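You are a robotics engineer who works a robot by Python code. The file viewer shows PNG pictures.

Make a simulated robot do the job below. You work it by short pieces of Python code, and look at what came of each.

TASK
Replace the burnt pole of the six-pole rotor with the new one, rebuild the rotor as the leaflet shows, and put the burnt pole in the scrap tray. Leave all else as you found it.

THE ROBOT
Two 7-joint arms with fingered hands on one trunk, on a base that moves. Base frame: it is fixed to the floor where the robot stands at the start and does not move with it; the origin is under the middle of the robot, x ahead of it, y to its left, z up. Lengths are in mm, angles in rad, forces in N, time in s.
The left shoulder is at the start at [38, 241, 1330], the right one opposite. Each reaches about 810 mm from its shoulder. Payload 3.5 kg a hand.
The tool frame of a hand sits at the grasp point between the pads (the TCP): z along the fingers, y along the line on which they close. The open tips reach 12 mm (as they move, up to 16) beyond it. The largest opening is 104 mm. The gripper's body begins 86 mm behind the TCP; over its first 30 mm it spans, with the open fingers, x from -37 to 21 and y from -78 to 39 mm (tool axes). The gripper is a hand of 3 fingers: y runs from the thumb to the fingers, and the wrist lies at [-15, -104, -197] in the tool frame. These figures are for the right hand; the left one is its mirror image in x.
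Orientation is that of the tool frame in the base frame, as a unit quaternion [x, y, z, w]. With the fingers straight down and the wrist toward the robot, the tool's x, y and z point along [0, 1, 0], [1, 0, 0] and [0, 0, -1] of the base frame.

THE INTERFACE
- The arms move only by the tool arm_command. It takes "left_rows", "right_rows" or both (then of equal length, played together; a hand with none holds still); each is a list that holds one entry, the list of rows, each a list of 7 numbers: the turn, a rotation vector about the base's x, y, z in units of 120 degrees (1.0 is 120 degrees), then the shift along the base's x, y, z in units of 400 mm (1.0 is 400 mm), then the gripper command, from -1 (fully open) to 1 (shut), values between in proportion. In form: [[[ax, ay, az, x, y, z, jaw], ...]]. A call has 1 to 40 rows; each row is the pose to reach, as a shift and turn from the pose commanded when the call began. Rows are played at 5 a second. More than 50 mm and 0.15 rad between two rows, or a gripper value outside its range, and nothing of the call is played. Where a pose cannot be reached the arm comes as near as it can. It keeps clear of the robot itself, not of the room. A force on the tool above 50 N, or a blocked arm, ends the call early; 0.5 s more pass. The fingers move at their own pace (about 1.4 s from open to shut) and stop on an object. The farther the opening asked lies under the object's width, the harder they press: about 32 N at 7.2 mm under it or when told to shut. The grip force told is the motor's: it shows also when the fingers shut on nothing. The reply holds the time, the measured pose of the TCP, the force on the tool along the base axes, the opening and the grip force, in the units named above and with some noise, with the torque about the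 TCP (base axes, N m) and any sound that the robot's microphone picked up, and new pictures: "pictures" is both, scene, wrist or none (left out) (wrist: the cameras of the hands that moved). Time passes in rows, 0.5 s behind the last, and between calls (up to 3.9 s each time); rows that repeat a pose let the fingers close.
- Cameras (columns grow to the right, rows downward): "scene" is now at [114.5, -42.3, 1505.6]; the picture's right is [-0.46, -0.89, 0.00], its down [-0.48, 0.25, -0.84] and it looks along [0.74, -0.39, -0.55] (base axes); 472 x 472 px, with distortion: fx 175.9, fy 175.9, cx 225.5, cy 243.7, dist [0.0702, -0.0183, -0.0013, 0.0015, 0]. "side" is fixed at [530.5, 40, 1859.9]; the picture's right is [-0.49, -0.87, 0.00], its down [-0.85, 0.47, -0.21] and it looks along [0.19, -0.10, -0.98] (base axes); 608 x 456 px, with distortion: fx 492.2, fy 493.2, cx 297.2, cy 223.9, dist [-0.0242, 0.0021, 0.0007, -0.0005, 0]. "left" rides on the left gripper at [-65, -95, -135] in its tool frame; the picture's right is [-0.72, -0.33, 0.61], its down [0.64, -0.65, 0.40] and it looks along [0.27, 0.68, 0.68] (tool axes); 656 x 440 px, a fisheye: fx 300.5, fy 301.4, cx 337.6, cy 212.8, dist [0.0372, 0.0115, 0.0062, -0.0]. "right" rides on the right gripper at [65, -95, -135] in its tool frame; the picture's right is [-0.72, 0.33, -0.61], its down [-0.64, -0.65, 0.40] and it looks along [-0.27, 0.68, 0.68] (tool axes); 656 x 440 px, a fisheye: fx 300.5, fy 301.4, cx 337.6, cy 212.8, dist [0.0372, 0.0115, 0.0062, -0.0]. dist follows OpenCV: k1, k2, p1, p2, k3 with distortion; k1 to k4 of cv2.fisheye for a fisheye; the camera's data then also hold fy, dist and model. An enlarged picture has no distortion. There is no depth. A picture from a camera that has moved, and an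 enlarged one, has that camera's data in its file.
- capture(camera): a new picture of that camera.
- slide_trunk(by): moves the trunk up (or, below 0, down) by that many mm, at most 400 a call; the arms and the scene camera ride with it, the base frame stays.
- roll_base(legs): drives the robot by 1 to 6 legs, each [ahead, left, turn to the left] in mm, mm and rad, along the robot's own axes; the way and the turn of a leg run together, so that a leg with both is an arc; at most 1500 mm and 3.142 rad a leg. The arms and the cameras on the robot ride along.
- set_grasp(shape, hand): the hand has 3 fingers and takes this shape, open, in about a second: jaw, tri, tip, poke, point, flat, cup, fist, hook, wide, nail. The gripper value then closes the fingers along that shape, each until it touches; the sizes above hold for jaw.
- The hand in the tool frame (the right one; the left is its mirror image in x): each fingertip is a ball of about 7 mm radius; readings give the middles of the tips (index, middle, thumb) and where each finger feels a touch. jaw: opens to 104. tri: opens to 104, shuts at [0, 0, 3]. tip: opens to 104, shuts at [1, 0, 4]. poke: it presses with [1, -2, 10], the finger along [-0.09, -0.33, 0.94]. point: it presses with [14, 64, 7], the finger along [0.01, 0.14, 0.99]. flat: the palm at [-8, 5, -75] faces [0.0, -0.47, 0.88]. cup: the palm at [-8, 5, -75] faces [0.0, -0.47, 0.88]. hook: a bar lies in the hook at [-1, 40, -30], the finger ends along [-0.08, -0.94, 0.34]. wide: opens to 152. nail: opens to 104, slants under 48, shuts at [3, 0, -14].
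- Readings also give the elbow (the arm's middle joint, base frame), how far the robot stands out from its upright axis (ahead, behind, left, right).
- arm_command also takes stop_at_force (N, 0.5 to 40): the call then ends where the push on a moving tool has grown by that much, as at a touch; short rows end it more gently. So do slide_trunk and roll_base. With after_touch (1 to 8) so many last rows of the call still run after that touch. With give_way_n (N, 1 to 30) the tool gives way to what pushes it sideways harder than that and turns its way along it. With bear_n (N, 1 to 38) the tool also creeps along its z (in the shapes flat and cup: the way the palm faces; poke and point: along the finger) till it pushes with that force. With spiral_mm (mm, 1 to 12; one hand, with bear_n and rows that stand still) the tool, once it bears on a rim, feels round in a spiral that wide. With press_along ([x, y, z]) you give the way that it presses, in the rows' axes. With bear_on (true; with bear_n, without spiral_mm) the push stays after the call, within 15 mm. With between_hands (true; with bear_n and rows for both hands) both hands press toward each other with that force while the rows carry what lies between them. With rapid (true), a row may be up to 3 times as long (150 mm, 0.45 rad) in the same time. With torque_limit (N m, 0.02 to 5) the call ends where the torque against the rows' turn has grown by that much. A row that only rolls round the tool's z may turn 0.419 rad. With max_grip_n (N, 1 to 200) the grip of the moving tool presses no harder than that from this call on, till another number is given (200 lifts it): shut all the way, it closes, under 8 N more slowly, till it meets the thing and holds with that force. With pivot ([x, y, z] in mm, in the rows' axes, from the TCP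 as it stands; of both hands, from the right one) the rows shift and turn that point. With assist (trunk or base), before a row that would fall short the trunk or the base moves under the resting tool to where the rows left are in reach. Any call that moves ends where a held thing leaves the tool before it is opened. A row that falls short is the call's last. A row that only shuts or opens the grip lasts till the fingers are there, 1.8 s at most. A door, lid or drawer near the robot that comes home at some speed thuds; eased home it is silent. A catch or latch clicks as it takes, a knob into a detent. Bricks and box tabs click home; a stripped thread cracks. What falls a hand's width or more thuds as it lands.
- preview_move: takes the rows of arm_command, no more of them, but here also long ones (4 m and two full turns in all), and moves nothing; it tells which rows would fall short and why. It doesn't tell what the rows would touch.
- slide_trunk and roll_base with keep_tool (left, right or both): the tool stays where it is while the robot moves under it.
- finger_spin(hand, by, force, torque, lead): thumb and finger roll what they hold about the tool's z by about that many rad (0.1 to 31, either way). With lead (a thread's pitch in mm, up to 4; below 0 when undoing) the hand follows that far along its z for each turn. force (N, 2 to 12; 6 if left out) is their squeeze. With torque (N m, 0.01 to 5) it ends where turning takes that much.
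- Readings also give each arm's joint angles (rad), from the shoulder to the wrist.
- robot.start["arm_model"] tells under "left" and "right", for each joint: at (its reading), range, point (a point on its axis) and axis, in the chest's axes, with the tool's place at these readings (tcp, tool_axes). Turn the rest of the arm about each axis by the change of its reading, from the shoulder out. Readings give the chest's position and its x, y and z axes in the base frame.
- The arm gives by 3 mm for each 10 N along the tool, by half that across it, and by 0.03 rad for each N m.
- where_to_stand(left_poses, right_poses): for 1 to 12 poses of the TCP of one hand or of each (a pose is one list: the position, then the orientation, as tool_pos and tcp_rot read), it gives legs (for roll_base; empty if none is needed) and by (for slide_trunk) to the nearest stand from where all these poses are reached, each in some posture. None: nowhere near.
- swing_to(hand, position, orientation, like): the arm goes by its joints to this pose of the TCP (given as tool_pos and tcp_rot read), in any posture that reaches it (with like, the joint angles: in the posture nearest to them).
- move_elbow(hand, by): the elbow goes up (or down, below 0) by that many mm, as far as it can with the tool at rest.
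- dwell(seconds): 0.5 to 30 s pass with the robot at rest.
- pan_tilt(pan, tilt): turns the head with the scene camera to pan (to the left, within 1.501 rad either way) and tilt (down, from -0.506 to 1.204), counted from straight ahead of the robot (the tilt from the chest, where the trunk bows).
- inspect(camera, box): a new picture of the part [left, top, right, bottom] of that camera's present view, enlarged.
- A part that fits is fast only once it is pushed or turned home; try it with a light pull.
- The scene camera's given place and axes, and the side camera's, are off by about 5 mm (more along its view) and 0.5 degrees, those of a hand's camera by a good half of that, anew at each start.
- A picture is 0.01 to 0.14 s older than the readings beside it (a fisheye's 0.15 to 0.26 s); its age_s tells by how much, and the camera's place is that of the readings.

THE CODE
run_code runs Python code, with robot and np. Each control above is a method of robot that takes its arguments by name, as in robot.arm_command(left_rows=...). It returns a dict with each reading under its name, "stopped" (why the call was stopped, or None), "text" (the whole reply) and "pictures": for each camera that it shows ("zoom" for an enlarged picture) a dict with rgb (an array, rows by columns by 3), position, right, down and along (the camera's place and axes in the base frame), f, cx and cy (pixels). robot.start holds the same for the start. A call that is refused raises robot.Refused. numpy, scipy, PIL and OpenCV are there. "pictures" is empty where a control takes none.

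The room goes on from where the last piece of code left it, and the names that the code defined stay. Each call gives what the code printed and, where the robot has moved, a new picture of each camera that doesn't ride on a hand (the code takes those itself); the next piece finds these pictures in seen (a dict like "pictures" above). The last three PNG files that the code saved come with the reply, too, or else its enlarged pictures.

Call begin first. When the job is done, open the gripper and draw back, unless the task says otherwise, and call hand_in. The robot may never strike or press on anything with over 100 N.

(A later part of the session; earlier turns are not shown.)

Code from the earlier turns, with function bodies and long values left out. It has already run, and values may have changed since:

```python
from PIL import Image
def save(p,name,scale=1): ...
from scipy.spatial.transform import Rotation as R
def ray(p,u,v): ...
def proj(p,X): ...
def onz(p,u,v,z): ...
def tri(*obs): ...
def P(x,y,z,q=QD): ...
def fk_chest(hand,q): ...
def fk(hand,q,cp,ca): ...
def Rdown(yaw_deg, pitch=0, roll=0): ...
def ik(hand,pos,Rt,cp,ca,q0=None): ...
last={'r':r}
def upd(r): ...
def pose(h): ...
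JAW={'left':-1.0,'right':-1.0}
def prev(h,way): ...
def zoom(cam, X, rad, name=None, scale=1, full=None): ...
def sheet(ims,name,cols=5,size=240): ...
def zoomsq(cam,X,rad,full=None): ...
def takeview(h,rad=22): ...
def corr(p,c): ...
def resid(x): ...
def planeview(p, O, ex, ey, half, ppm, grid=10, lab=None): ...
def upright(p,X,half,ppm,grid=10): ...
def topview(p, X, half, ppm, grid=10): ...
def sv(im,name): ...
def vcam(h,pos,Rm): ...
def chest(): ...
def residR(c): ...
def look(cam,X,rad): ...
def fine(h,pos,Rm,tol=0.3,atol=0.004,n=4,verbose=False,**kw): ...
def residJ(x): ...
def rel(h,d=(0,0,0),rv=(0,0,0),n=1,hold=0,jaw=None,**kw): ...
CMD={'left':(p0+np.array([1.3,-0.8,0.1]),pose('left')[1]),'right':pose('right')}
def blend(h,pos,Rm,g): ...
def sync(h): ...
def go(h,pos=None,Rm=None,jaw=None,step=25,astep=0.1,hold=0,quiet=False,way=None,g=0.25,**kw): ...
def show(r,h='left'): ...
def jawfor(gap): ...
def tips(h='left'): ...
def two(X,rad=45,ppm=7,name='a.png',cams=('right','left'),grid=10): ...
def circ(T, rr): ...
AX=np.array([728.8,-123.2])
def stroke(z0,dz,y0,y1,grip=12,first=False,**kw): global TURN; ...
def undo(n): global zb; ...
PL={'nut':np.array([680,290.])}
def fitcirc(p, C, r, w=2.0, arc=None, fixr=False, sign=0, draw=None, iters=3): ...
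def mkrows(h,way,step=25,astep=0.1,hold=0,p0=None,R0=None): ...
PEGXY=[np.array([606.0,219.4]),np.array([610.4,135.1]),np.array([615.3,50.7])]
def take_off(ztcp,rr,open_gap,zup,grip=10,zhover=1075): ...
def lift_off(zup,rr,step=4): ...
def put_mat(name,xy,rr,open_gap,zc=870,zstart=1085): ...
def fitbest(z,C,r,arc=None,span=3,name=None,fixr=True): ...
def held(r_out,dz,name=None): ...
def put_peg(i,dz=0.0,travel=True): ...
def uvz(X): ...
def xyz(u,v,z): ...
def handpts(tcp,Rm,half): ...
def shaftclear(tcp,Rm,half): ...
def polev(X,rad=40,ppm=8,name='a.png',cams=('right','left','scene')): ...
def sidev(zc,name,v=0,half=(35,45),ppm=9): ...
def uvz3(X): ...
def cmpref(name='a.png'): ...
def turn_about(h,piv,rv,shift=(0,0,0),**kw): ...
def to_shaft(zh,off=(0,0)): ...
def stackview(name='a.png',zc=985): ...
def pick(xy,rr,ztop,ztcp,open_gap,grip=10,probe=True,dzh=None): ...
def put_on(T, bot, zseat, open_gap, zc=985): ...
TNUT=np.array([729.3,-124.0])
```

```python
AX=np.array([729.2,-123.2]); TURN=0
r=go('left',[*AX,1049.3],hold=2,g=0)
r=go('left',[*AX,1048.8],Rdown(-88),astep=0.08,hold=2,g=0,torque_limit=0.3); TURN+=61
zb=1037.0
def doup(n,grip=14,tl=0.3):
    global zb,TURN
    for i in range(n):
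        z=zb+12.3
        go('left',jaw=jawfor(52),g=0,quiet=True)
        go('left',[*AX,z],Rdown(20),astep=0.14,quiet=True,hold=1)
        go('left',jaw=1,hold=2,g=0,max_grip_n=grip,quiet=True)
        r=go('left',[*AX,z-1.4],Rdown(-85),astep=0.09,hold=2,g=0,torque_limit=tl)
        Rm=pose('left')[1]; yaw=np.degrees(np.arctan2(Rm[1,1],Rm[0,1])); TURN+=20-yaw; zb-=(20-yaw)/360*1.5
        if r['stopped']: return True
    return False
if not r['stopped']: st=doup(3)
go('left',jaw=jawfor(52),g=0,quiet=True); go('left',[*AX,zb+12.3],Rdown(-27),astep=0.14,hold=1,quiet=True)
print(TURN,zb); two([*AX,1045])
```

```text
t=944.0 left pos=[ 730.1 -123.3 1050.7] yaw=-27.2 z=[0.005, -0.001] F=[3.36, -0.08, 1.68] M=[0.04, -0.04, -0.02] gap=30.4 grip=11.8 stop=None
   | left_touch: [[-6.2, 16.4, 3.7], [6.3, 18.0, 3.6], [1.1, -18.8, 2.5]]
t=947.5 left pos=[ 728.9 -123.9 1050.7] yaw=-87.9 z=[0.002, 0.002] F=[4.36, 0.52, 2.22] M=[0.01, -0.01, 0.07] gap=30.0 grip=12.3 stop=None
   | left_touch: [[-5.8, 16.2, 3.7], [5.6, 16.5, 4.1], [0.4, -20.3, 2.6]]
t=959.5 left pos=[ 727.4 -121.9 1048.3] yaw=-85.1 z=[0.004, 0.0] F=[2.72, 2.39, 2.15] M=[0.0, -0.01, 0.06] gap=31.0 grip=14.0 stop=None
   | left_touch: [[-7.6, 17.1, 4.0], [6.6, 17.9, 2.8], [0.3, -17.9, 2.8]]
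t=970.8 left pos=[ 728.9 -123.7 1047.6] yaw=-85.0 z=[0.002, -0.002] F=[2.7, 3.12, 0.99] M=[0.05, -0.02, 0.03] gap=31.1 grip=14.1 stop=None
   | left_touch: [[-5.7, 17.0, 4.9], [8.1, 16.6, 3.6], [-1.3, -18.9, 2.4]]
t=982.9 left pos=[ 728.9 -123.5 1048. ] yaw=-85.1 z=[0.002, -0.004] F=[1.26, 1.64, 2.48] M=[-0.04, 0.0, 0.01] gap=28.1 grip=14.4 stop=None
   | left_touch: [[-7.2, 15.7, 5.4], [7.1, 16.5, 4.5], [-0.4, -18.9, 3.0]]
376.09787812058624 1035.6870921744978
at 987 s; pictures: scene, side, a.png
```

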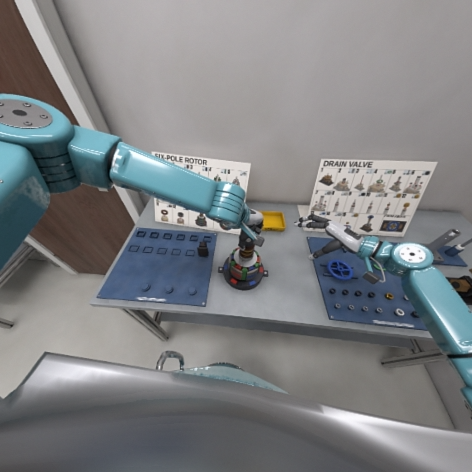

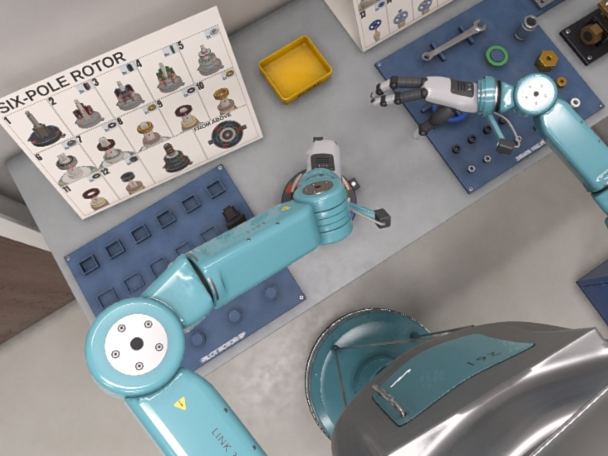

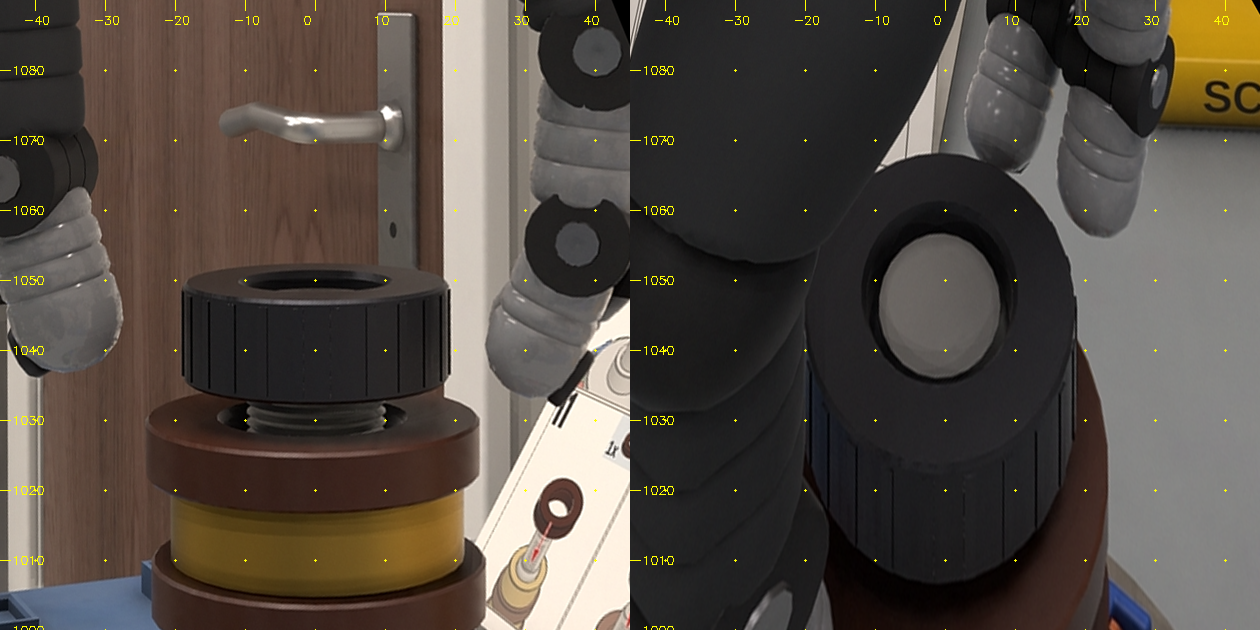

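```python
zb=1035.9
st=doup(10,grip=18,tl=0.25)
print(st,TURN,zb); two([*AX,1045])
```

```text
t=995.3 left pos=[ 728.6 -123.  1046. ] yaw=-85.2 z=[-0.002, -0.0] F=[-1.08, 0.0, -0.09] M=[0.03, 0.03, 0.04] gap=28.3 grip=17.6 stop=None
   | left_touch: [[-6.6, 17.4, 5.2], [7.9, 17.9, 3.6], [1.2, -19.6, 3.8]]
t=1006.9 left pos=[ 729.3 -122.3 1046.5] yaw=-85.1 z=[0.0, -0.002] F=[0.6, 0.36, -0.16] M=[0.0, 0.02, 0.04] gap=30.3 grip=18.2 stop=None
   | left_touch: [[-7.4, 18.1, 4.5], [8.2, 16.7, 4.0], [-0.1, -19.4, 3.0]]
t=1018.0 left pos=[ 728.9 -122.9 1047. ] yaw=-85.0 z=[0.004, -0.004] F=[2.19, 1.99, 1.37] M=[0.06, -0.01, 0.02] gap=29.3 grip=18.4 stop=None
   | left_touch: [[-7.2, 17.0, 4.8], [7.2, 17.0, 4.0], [0.6, -17.7, 3.1]]
t=1029.5 left pos=[ 729.7 -123.7 1046.3] yaw=-85.2 z=[0.0, -0.004] F=[0.33, -0.15, -0.18] M=[0.0, -0.04, 0.06] gap=29.3 grip=18.4 stop=None
   | left_touch: [[-6.2, 16.8, 4.1], [7.1, 17.0, 3.6], [0.0, -19.8, 2.6]]
t=1041.0 left pos=[ 728.5 -123.3 1046.4] yaw=-85.3 z=[0.002, -0.004] F=[1.08, 0.74, 1.37] M=[0.01, -0.01, 0.06] gap=30.2 grip=17.6 stop=None
   | left_touch: [[-6.6, 17.2, 4.2], [7.8, 16.3, 4.6], [-0.3, -18.9, 3.4]]
t=1052.2 left pos=[ 729.8 -123.8 1047.1] yaw=-85.2 z=[0.008, -0.002] F=[-1.18, 1.23, 1.81] M=[-0.03, 0.01, 0.07] gap=29.9 grip=17.9 stop=None
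   | left_touch: [[-7.7, 16.6, 4.2], [7.0, 18.5, 3.4], [0.8, -19.0, 2.5]]
t=1063.3 left pos=[ 729.6 -122.3 1044.8] yaw=-85.0 z=[0.0, -0.002] F=[-0.99, 0.16, -0.29] M=[0.0, 0.02, 0.05] gap=30.4 grip=17.8 stop=None
   | left_touch: [[-7.0, 16.7, 2.4], [6.9, 16.2, 4.0], [-1.3, -19.5, 2.9]]
t=1074.3 left pos=[ 727.9 -122.5 1043.8] yaw=-84.8 z=[0.0, -0.004] F=[-0.44, 0.13, 2.0] M=[0.03, 0.02, 0.04] gap=30.5 grip=18.1 stop=None
   | left_touch: [[-7.3, 17.3, 3.5], [8.3, 17.4, 3.8], [0.3, -19.9, 2.9]]
t=1085.3 left pos=[ 728.5 -122.9 1043.3] yaw=-85.0 z=[0.002, -0.004] F=[-0.05, -0.38, 0.88] M=[-0.02, 0.03, 0.04] gap=30.0 grip=18.1 stop=None
   | left_touch: [[-7.9, 17.7, 4.3], [6.9, 16.8, 4.0], [0.9, -19.1, 3.5]]
t=1096.7 left pos=[ 728.8 -121.7 1043.1] yaw=-84.8 z=[0.006, -0.004] F=[-2.17, 0.44, 0.71] M=[0.07, -0.02, 0.05] gap=30.5 grip=17.9 stop=None
   | left_touch: [[-6.2, 17.9, 3.6], [7.6, 17.4, 3.0], [-0.5, -18.0, 2.2]]
False 1426.5777903285602 1031.5230003658005
at 1097 s; pictures: scene, side, a.png
```

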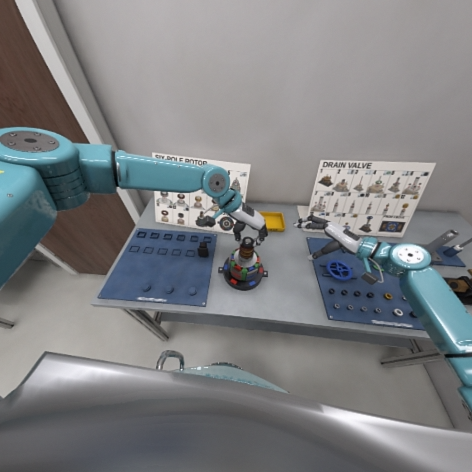

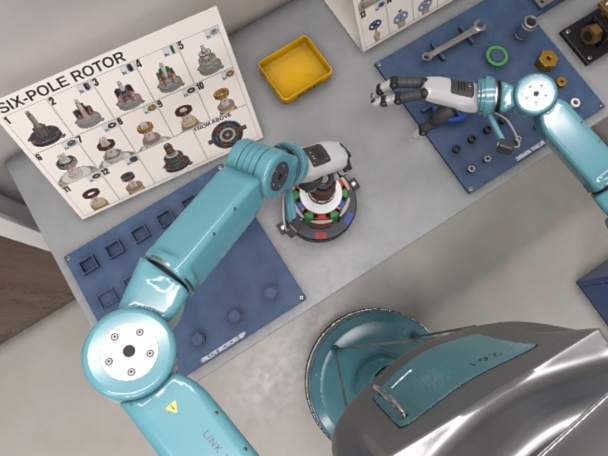

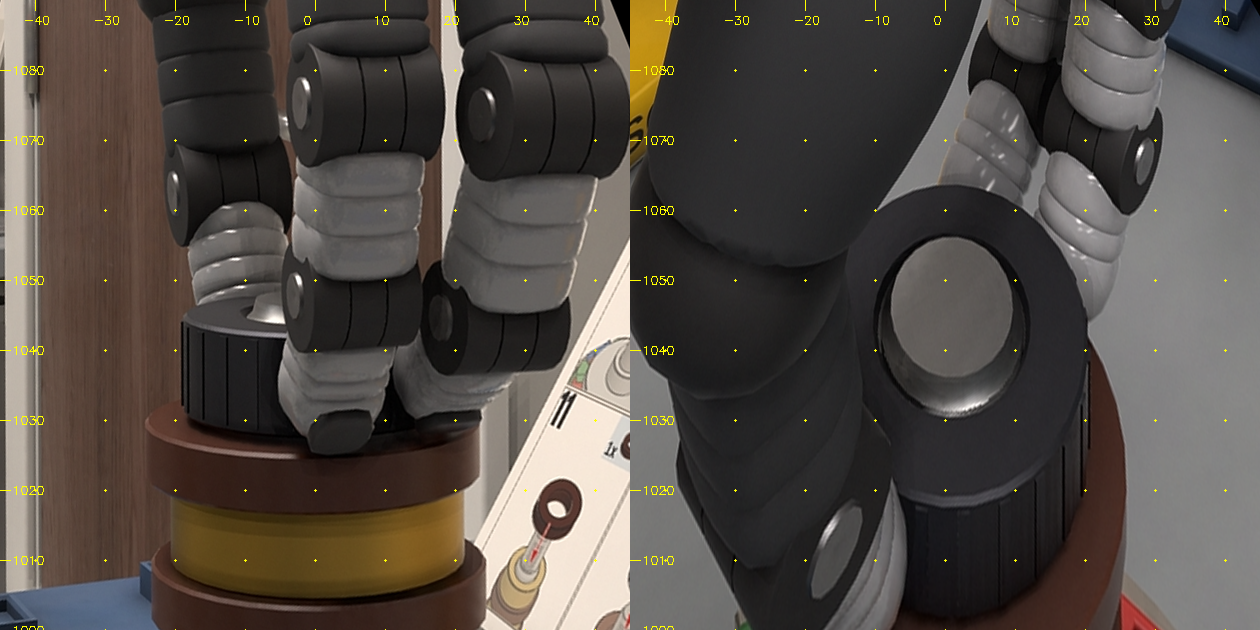

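```python
go('left',jaw=jawfor(52),g=0,quiet=True)
go('left',[*AX,1043.3],Rdown(10),astep=0.14,quiet=True,hold=1)
r=go('left',jaw=1,hold=3,g=0,max_grip_n=32)
yaw=10
while yaw>-85:
    yaw-=4
    r=go('left',[*AX,1043.0],Rdown(yaw),astep=0.03,hold=2,g=0,quiet=True)
    mz=np.mean([r['left_moment'][2]]+[upd(robot.dwell(seconds=0.5))['left_moment'][2]])
    print(yaw,round(mz,2),r['left_mean force'],r['left_grip_force'],r['left_fingertips'][2],[l for l in r['text'].split('\n') if any(w in l for w in ('sound','click','crack','heard'))])
    if mz>0.45 or r['stopped']: break
two([*AX,1045])
```

```text
t=1103.3 left pos=[ 728.  -121.8 1043.3] yaw=10.0 z=[0.0, -0.003] F=[-0.23, -0.1, 0.01] M=[0.01, -0.04, -0.03] gap=25.4 grip=22.6 stop=None
   | left_touch: [[-6.3, 16.9, 3.6], [7.9, 16.8, 3.6], [-1.3, -18.8, 3.1]]
6 0.04 [-0.98, 1.96, -0.17] 32.2 [0.1, -23.3, 2.6] []
2 0.1 [-2.78, 2.59, -0.14] 31.8 [0.1, -23.3, 2.6] []
-2 0.16 [-0.88, 0.49, -0.2] 32.0 [0.1, -23.3, 2.6] []
-6 0.22 [-2.43, 1.25, 0.33] 31.8 [0.1, -23.3, 2.6] []
-10 0.25 [-0.41, -0.02, -0.09] 32.0 [0.1, -23.3, 2.6] []
-14 0.29 [-1.34, 2.64, 0.27] 32.1 [0.1, -23.3, 2.6] []
-18 0.33 [-0.51, 0.27, 0.06] 31.9 [0.1, -23.3, 2.6] []
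-22 0.36 [-0.25, -0.42, -0.27] 31.6 [0.1, -23.3, 2.6] []
-26 0.42 [-0.96, 0.72, -0.04] 31.9 [0.1, -23.3, 2.6] []
-30 0.57 [-1.75, 0.1, 0.24] 31.8 [-2.3, -23.6, 3.8] []
at 1120 s; pictures: scene, side, a.png
```

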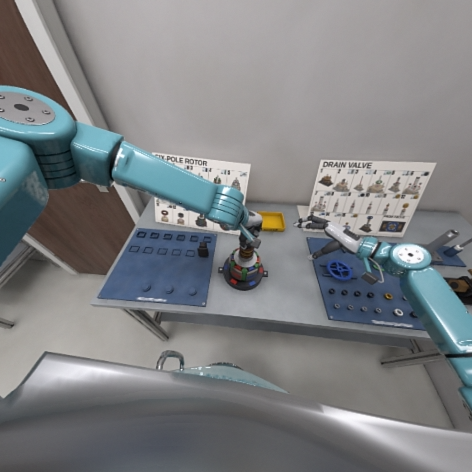

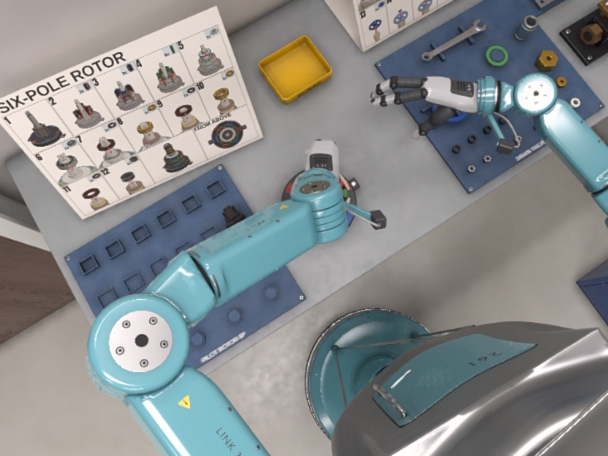

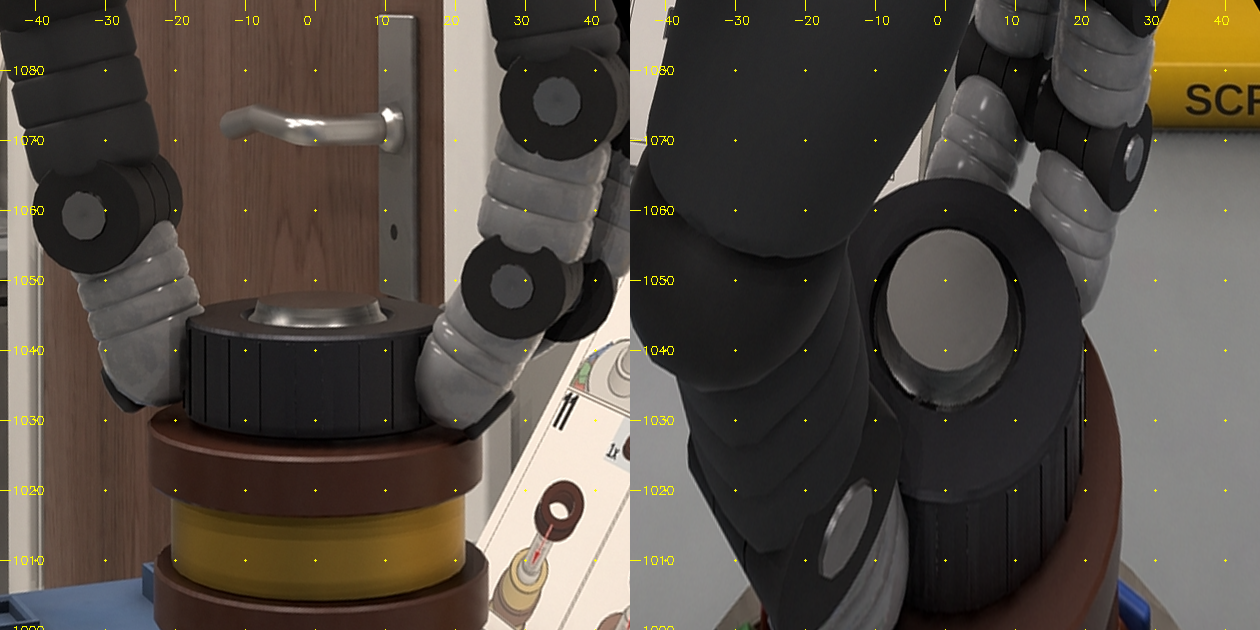

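```python
def nutimg():
    z=look('right',[*AX,1038],26); return upright(z,[*AX,1038],(24,14),14,0)
i1=nutimg()
r=go('left',[*AX,1043.0],Rdown(-33),astep=0.02,hold=3,g=0); print(r['left_fingertips'])
i2=nutimg()
r=go('left',jaw=jawfor(56),hold=2,g=0)
r=go('left',[*AX,1090],step=8,hold=1)
i3=nutimg(); sv(np.concatenate([i1,i2,i3],0),'b.png')
zz=stackview()
```

```text
t=1121.1 left pos=[ 729.4 -121.7 1042.4] yaw=-31.7 z=[0.003, 0.002] F=[-0.44, 2.23, 0.19] M=[0.03, -0.02, 0.74] gap=23.9 grip=31.7 stop=None
   | left_touch: [[-6.7, 18.1, 5.6], [7.3, 16.4, 3.8], [-0.6, -18.9, 2.4]]
[[-8.3, 21.2, 3.5], [8.4, 18.5, 3.0], [-0.8, -23.8, 3.2]]
t=1123.5 left pos=[ 729.2 -122.6 1042.5] yaw=-33.0 z=[0.002, 0.001] F=[0.25, 0.61, -0.58] M=[-0.02, 0.02, -0.03] gap=55.6 grip=0.1 stop=None
t=1125.1 left pos=[ 728.9 -124.5 1090.1] yaw=-32.9 z=[0.003, -0.001] F=[-0.1, -0.5, 0.8] M=[0.0, 0.01, 0.01] gap=55.6 grip=0.1 stop=None
at 1125 s; pictures: scene, side, b.png, a.png
```

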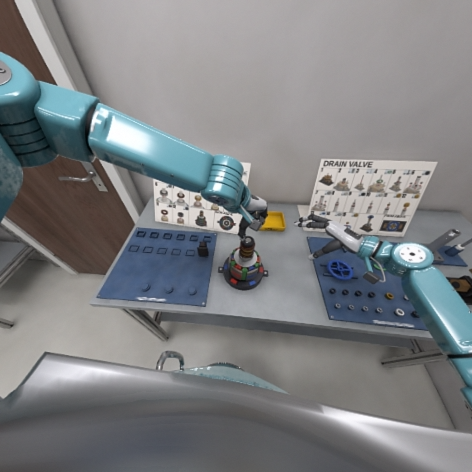

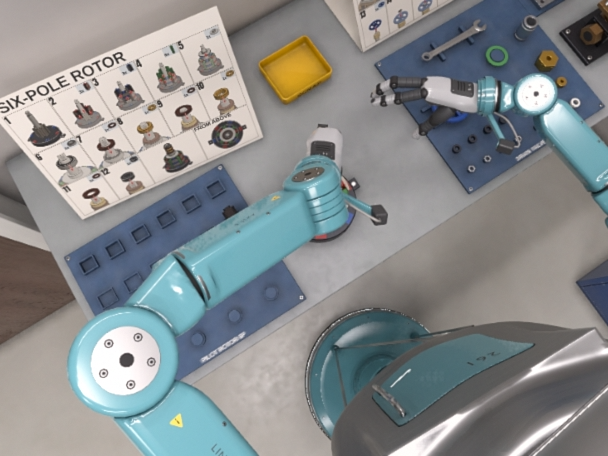

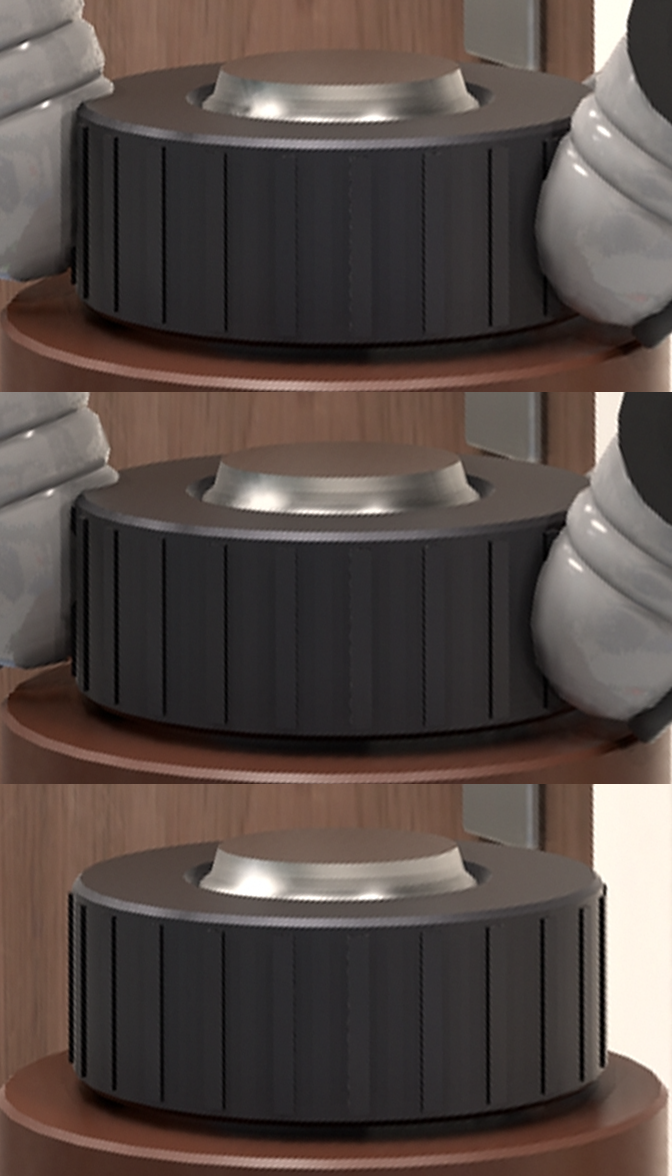

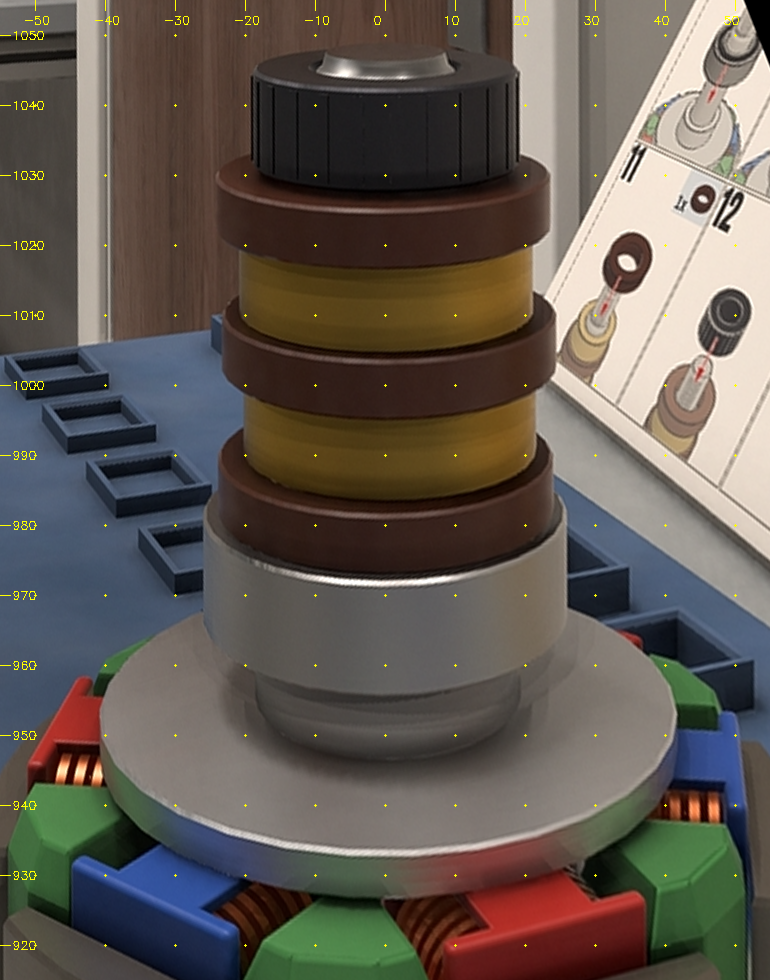

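```python
r=go('left',[720,0,1100],Rdown(-35),jaw=jawfor(60),step=22,hold=2)
t1=look('left',[1025,-235,865],90); t2=look('side',[1025,-235,865],90)
save(t1,'a.png'); save(t2,'b.png')
sv(topview(t1,[1025,-235,878],90,4.5,grid=20),'c.png')
for h in ('left','right'):
    for pitch in (0,20):
        q=R.from_matrix(Rdown(4,pitch)).as_quat().tolist()
        print(h,pitch,robot.where_to_stand(**{h+'_poses':[[1015,-235,915]+q,[1015,-235,980]+q]})['text'].replace('\n','; '),'| with pick:',robot.where_to_stand(**{h+'_poses':[[1015,-235,915]+q,[1015,-235,980]+q,[782,46,915]+q,[782,46,1000]+q]})['text'].replace('\n','; '))
print(last['r']['stands out'],last['r']['robot x, y, heading'])
```

```text
t=1126.8 left pos=[ 720.6   -2.5 1100.4] yaw=-35.0 z=[0.001, 0.003] F=[0.23, 0.24, 0.18] M=[-0.01, -0.05, 0.01] gap=58.3 grip=0.1 stop=None
left 0 legs: [[150.0, -150.0, 0.0], [0.0, 0.0, -0.262]]; by: -100.0 | with pick: legs: [[150.0, -225.0, 0.0]]; by: -100.0
left 20 legs: [[150.0, -150.0, 0.0]]; by: -100.0 | with pick: legs: [[75.0, -225.0, 0.0]]; by: -200.0
right 0 legs: [[150.0, 0.0, 0.0]]; by: -100.0 | with pick: legs: [[150.0, 0.0, 0.0]]; by: -100.0
right 20 legs: [[75.0, 0.0, 0.0]]; by: -200.0 | with pick: legs: [[150.0, 0.0, 0.0]]; by: -100.0
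[573.0, 240.0, 489.0, 489.0] [254.8, -112.5, 0.003]
at 1127 s; pictures: scene, side, a.png, b.png, c.png
```

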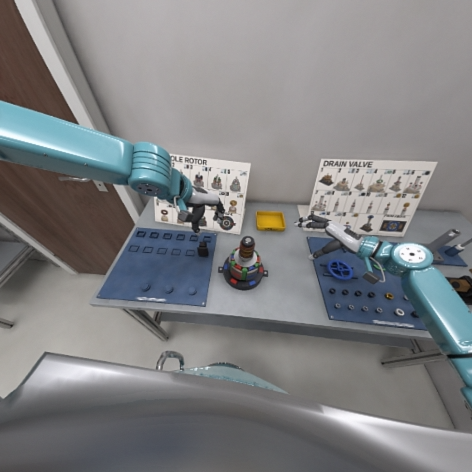

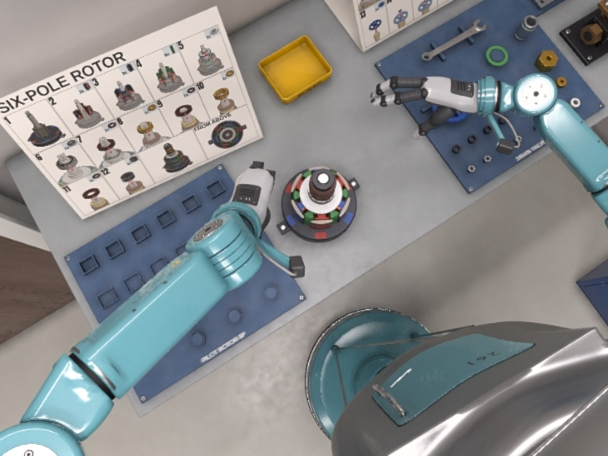

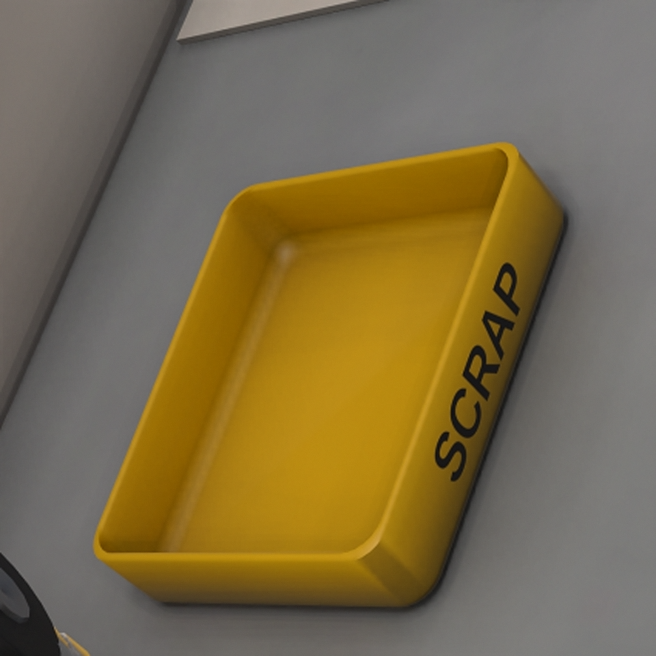

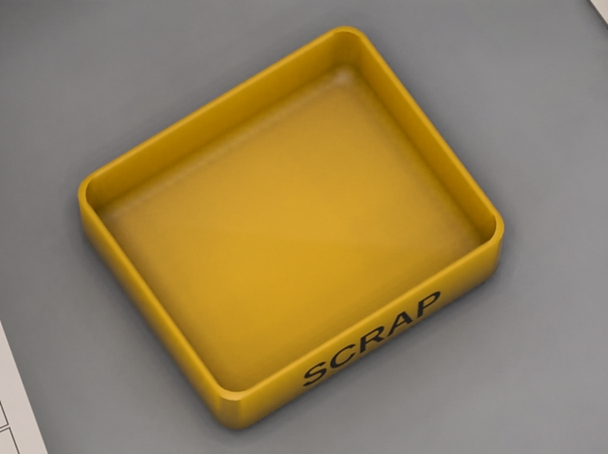

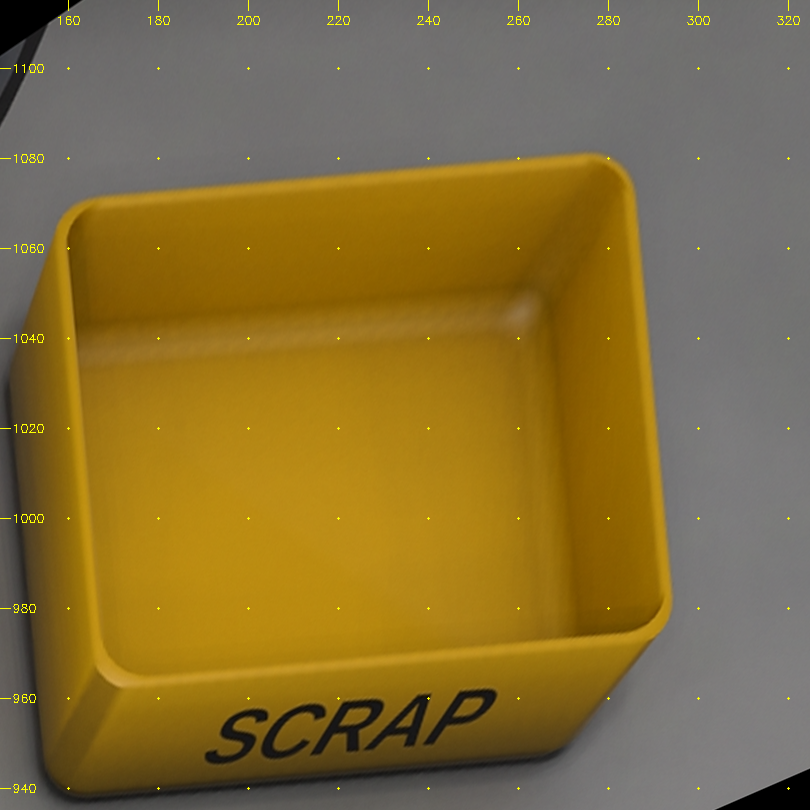

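```python
for a,b in [((505,147),(501,228)),((238,193),(345,30)),((99,548),(83,190)),((372,555),(230,397))]: print(tri((t1,*a),(t2,*b)))
r=go('left',way=[([680,150,1130],None,-1),([600,230,1150],Rdown(-20),None)],step=25,hold=0)
print(r['left_joint angles'],r['left_elbow'])
sync('right')
r=go('right',way=[([745,-320,1100],None,None),([690,-330,1130],Rdown(10),None)],step=20,hold=0)
print(r['right_joint angles'],r['right_elbow'])
r=upd(robot.set_grasp(shape='tri',hand='right')); JAW['right']=-1
r=upd(robot.roll_base(legs=[[40,90,0]])); print(r['stopped'],r['robot x, y, heading'],r['chest position'],r['stands out']); sync('left'); sync('right'); show(r,'right'); show(r,'left')
```

```text
(array([ 985.62, -298.69,  871.05]), [0.87, 0.87])
(array([1087.59, -288.67,  870.74]), [0.04, 0.04])
(array([1078.73, -166.77,  867.89]), [1.56, 1.56])
(array([ 979.05, -176.68,  860.99]), [1.11, 1.11])
t=1129.8 left pos=[ 599.9  230.4 1149.7] yaw=-20.0 z=[-0.0, -0.003] F=[0.3, 0.2, -0.7] M=[-0.02, 0.01, 0.0] gap=98.8 grip=0.1 stop=None
[2.157, 1.751, -1.92, 2.409, 1.428, -1.141, 0.358] [276.0, 430.6, 1293.6]
t=1133.1 right pos=[ 689.9 -330.3 1129.7] yaw=10.0 z=[0.0, 0.0] F=[0.3, -0.3, 0.9] M=[0.0, 0.02, -0.01] gap=103.8 grip=0.1 stop=None
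[0.876, 0.867, -0.625, 2.278, 0.878, -1.681, 0.796] [462.3, -572.0, 1188.1]
None [293.7, -22.5, 0.004] [314.4, -23.2, 1317.6] [513.0, 240.0, 609.0, 534.0]
t=1135.8 right pos=[ 730.6 -240.2 1130.3] yaw=10.0 z=[-0.003, 0.003] F=[-0.1, -0.4, 0.4] M=[0.01, 0.03, -0.01] gap=102.1 grip=0.2 stop=None
t=1135.8 left pos=[ 639.   319.3 1151.4] yaw=-20.1 z=[0.003, 0.002] F=[-0.6, -0.4, 0.1] M=[0.04, -0.01, 0.01] gap=98.8 grip=0.0 stop=None
at 1136 s; pictures: scene, side
```

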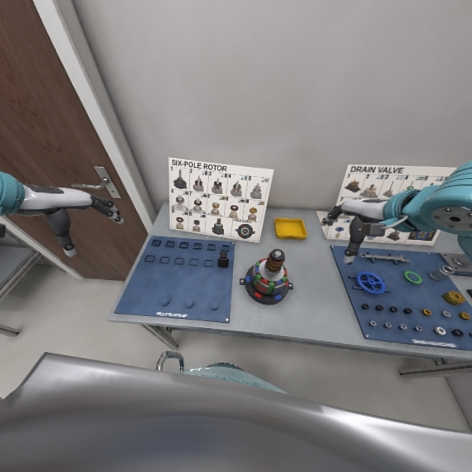

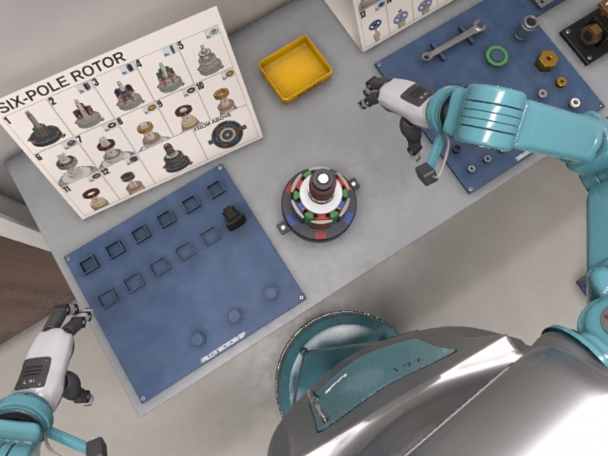

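```python
r=robot.capture(camera='side'); save(r['pictures']['side'],'side.png',2)
r=robot.capture(camera='scene'); save(r['pictures']['scene'],'scene.png',2)
print(r['text'])
```

```text
taken
at 1136 s; pictures: side.png, scene.png
```

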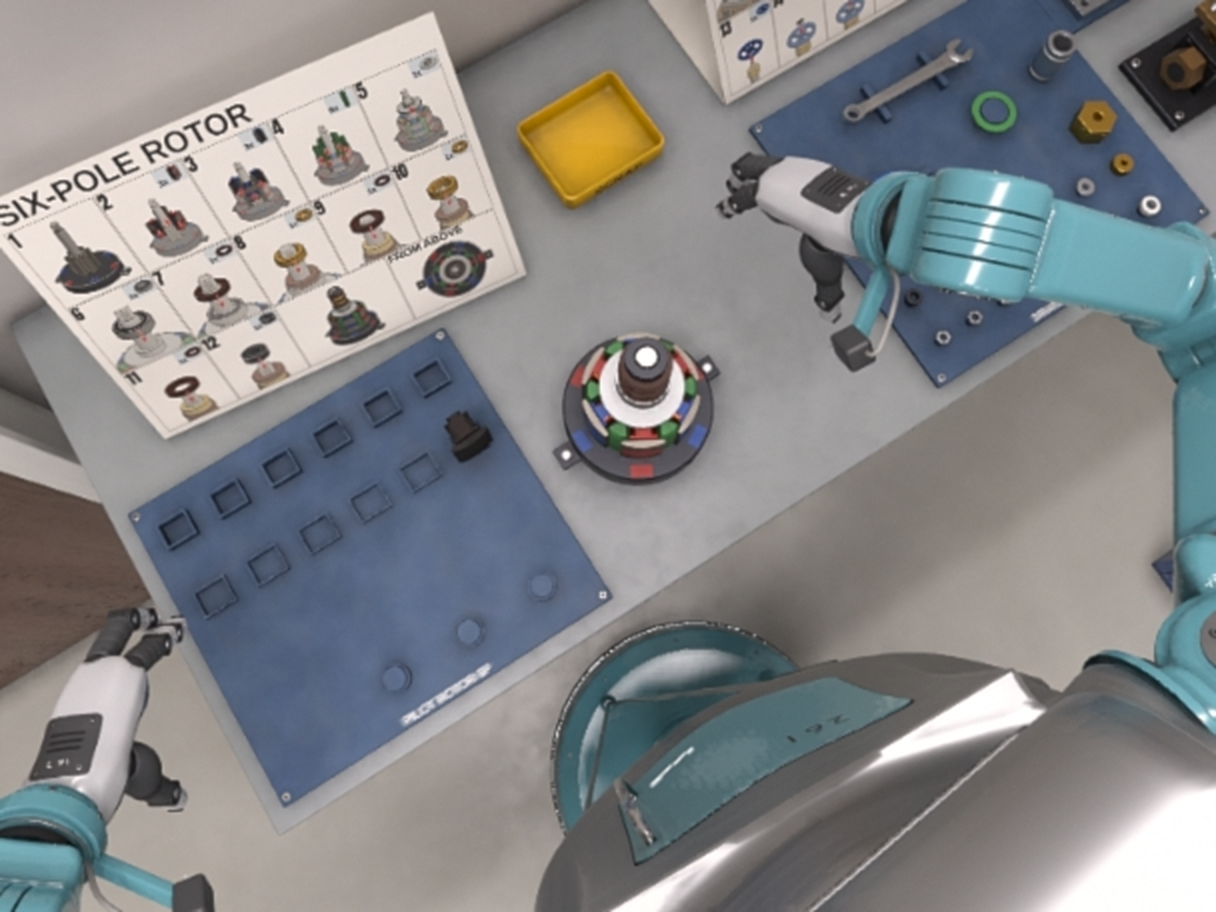

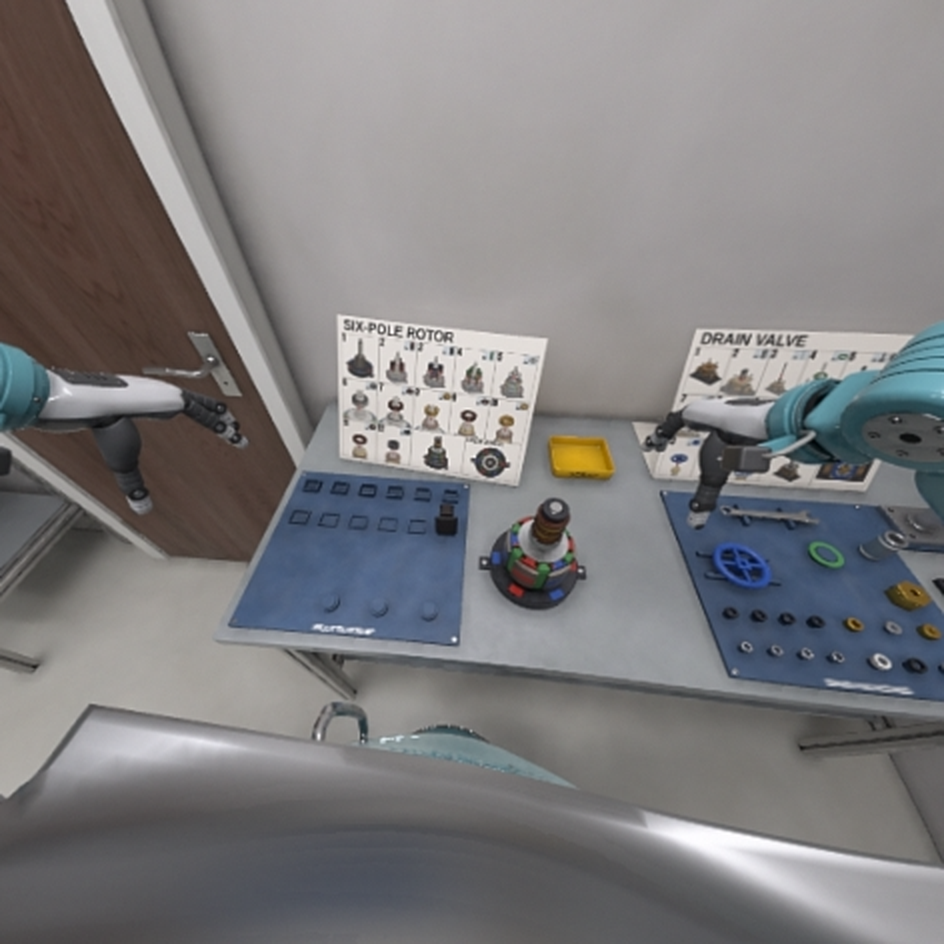

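```python
print(CMD['right'][0], JAW)
prev('right',[((760,-120,1150),Rdown(8),-1),((783.7,47,1130),Rdown(4),-1),((783.7,47,915),Rdown(4),-1)])
prev('right',[((835,-225,1120),Rdown(4),-1),((1015,-230,1000),Rdown(4),-1),((1015,-230,920),Rdown(4),-1)])
```

```text
[ 730.6 -240.2 1130.3] {'left': -1.0, 'right': -1}
every row is in reach
right fingertips at the last pose, as now bent (base frame): [[841.0, 58.0, 912.0], [843.0, 42.0, 912.0], [725.0, 42.0, 913.0]]
right hand would fall short: row 6, 7, 8 (row 6: the arm is stretched; short by 6.0 mm and 0.0 rad; the last pose is in reach with the trunk moved by -150.0 mm; with assist the robot looks for a place from which the rows are in reach)
right fingertips at the last pose, as now bent (base frame): [[1072.0, -219.0, 917.0], [1074.0, -235.0, 917.0], [956.0, -235.0, 918.0]]
at 1136 s; pictures: scene, side
```

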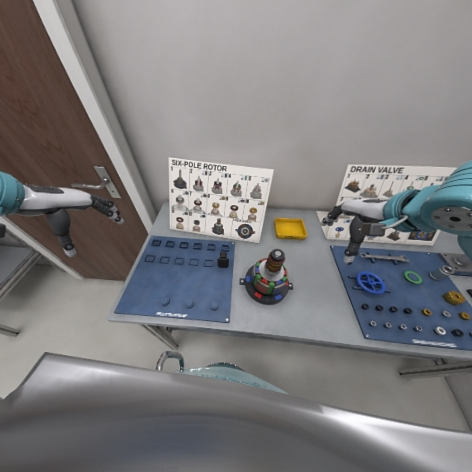

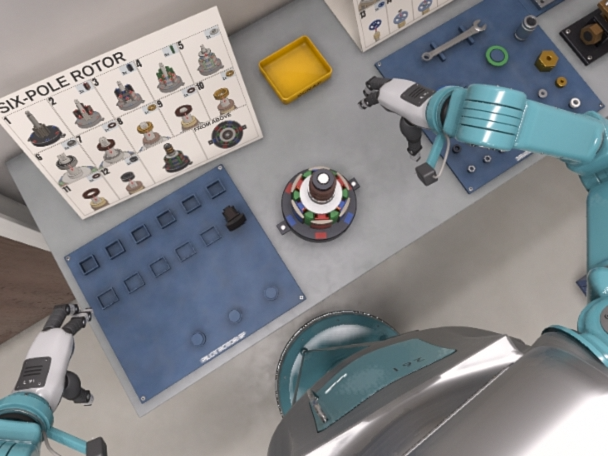

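```python
cp,ca=chest()
q0=np.array(last['r']['right_joint angles']); print(q0, last['r']['right_elbow'])
for P,yaw in (((783.7,47,1130),4),((783.7,47,915),4),((783.7,47,915),20)):
    q,e,m=ik('right',np.array(P,float),Rdown(yaw),cp,ca,q0)
    p,Rr,pts=fk('right',q,cp,ca)
    print(P,yaw,np.round(q,2),round(e,1),round(m,2)); print(np.round(pts))
    top=np.array([729,-123,1047.5])
    a,b=pts[3],pts[5]
    ds=[np.linalg.norm(a+(b-a)*s-top) for s in np.linspace(0,1,30)]
    print('forearm axis to shaft top',min(ds))
```

```text
[ 0.87  0.87 -0.62  2.28  0.88 -1.68  0.79] [502.2, -486.1, 1190.7]
(783.7, 47, 1130) 4 [ 1.78  0.05 -1.71  1.57  1.07 -1.39  1.54] 0.0 0.45
[[ 335. -197. 1316.]
 [ 335. -264. 1316.]
 [ 424. -268. 1330.]
 [ 635. -250. 1358.]
 [ 669. -163. 1351.]
 [ 681.   25. 1327.]
 [ 714.   27. 1283.]]
forearm axis to shaft top 302.10783688213087
(783.7, 47, 915) 4 [ 1.05  0.01 -1.5   1.32  0.36 -1.31  1.36] 0.0 0.41
[[ 335. -197. 1316.]
 [ 335. -264. 1316.]
 [ 410. -264. 1267.]
 [ 588. -236. 1152.]
 [ 633. -158. 1129.]
 [ 681.   25. 1112.]
 [ 714.   27. 1068.]]
forearm axis to shaft top 125.36589764181672
(783.7, 47, 915) 20 [ 1.01  0.08 -1.44  1.37  0.41 -1.14  1.05] 0.0 0.48
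[[ 335. -197. 1316.]
 [ 335. -264. 1316.]
 [ 409. -271. 1265.]
 [ 584. -260. 1145.]
 [ 634. -183. 1123.]
 [ 691.   -3. 1112.]
 [ 722.    8. 1068.]]
forearm axis to shaft top 111.00246696660915
at 1136 s; pictures: none, as the robot has not moved
```

```python
sync('right')
r=go('right',way=[((740,-200,1160),Rdown(8),-1),((770,-20,1160),Rdown(4),-1),((783.7,47,1100),Rdown(4),jawfor(62))],hold=1)
print(r['right_elbow'],r['right_joint angles'],r['chest position'])
cp,ca=chest(); print(np.round(fk('right',np.array(r['right_joint angles']),cp,ca)[2]))
polev((783.7,47,900),rad=50,ppm=5,cams=('right','scene','side'))
```

```text
t=1139.4 right pos=[ 784.3   46.4 1100.6] yaw=4.1 z=[0.003, 0.0] F=[-0.5, -0.1, 0.4] M=[0.01, 0.0, 0.03] gap=58.5 grip=0.1 stop=None
[630.1, -244.8, 1251.7] [1.389, 0.042, -1.361, 1.58, 0.689, -1.639, 1.333] [315.2, -23.3, 1316.7]
[[ 335. -197. 1316.]
 [ 336. -264. 1316.]
 [ 424. -267. 1294.]
 [ 631. -248. 1250.]
 [ 666. -162. 1261.]
 [ 681.   23. 1298.]
 [ 714.   26. 1254.]]
at 1139 s; pictures: scene, side, a.png
```

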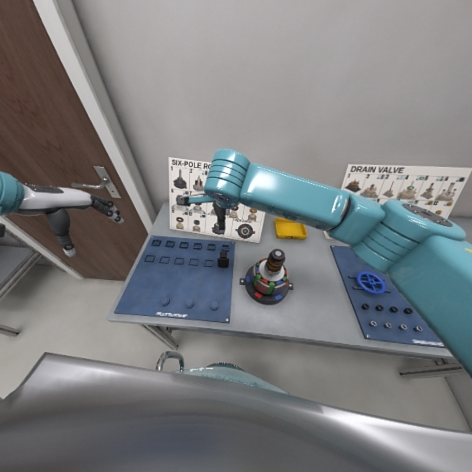

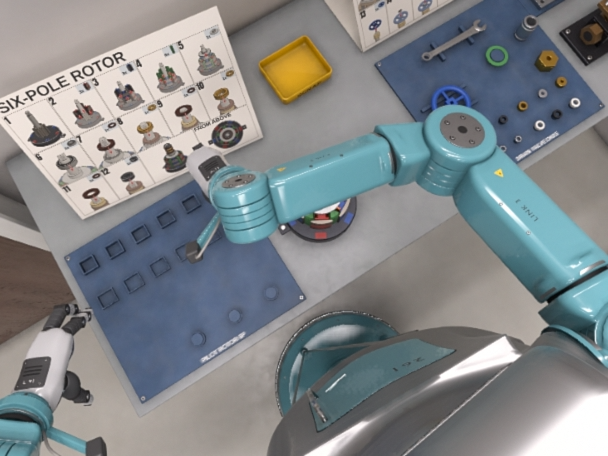

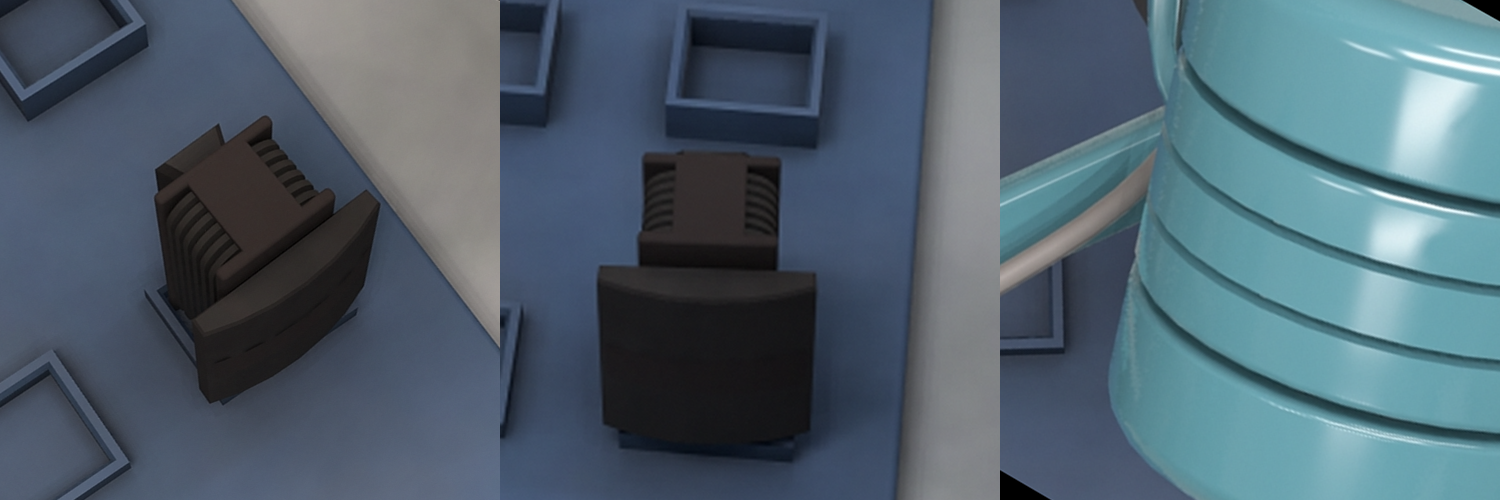

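```python
def clr(r):
    cp,ca=chest(); pts=fk('right',np.array(r['right_joint angles']),cp,ca)[2]
    top=np.array([729,-123,1047.5]); ds=[]
    for a,b in ((pts[3],pts[4]),(pts[4],pts[5]),(pts[2],pts[3])):
        ds.append(min(np.linalg.norm(a+(b-a)*s-top) for s in np.linspace(0,1,30)))
    print('elbow',r['right_elbow'],'clear',np.round(ds),'q',r['right_joint angles'])
r=upd(robot.move_elbow(hand='right',by=110)); show(r,'right'); clr(r); sync('right')
r=go('right',(783.7,47,1020),Rdown(4),jawfor(62),hold=1); clr(r)
r=go('right',(783.7,47,965),Rdown(4),jawfor(62),step=15,hold=1); clr(r)
z=look('right',(783.7,47,925),55)
sv(np.concatenate([topview(z,(783.7,47,929),40,8),topview(z,(783.7,47,921),40,8)],1),'a.png')
print(tips('right'))
```

```text
t=1140.6 right pos=[ 784.1   46.6 1100.8] yaw=4.1 z=[0.0, 0.0] F=[0.5, 0.1, 0.0] M=[0.03, -0.01, -0.02] gap=59.5 grip=0.0 stop=None
elbow [636.9, -244.1, 1354.6] clear [301. 282. 345.] q [1.778, 0.037, -1.805, 1.581, 1.058, -1.312, 1.607]
t=1141.9 right pos=[ 783.9   46.5 1019.6] yaw=4.1 z=[0.0, 0.0] F=[-0.7, -0.1, 0.3] M=[0.0, -0.01, -0.03] gap=59.5 grip=0.0 stop=None
elbow [636.8, -238.2, 1308.4] clear [241. 215. 299.] q [1.616, 0.002, -1.911, 1.515, 0.892, -1.227, 1.682]
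t=1143.2 right pos=[782.6  46.9 963.8] yaw=4.1 z=[0.0, 0.0] F=[-0.2, -0.3, -0.5] M=[-0.01, -0.03, 0.02] gap=59.5 grip=0.0 stop=None
elbow [634.6, -229.8, 1265.2] clear [196. 170. 262.] q [1.499, -0.019, -1.941, 1.442, 0.784, -1.19, 1.702]
[[818.19  58.09 960.1 ]
 [821.19  41.47 960.9 ]
 [744.42  43.84 959.9 ]]
at 1143 s; pictures: scene, side, a.png
```

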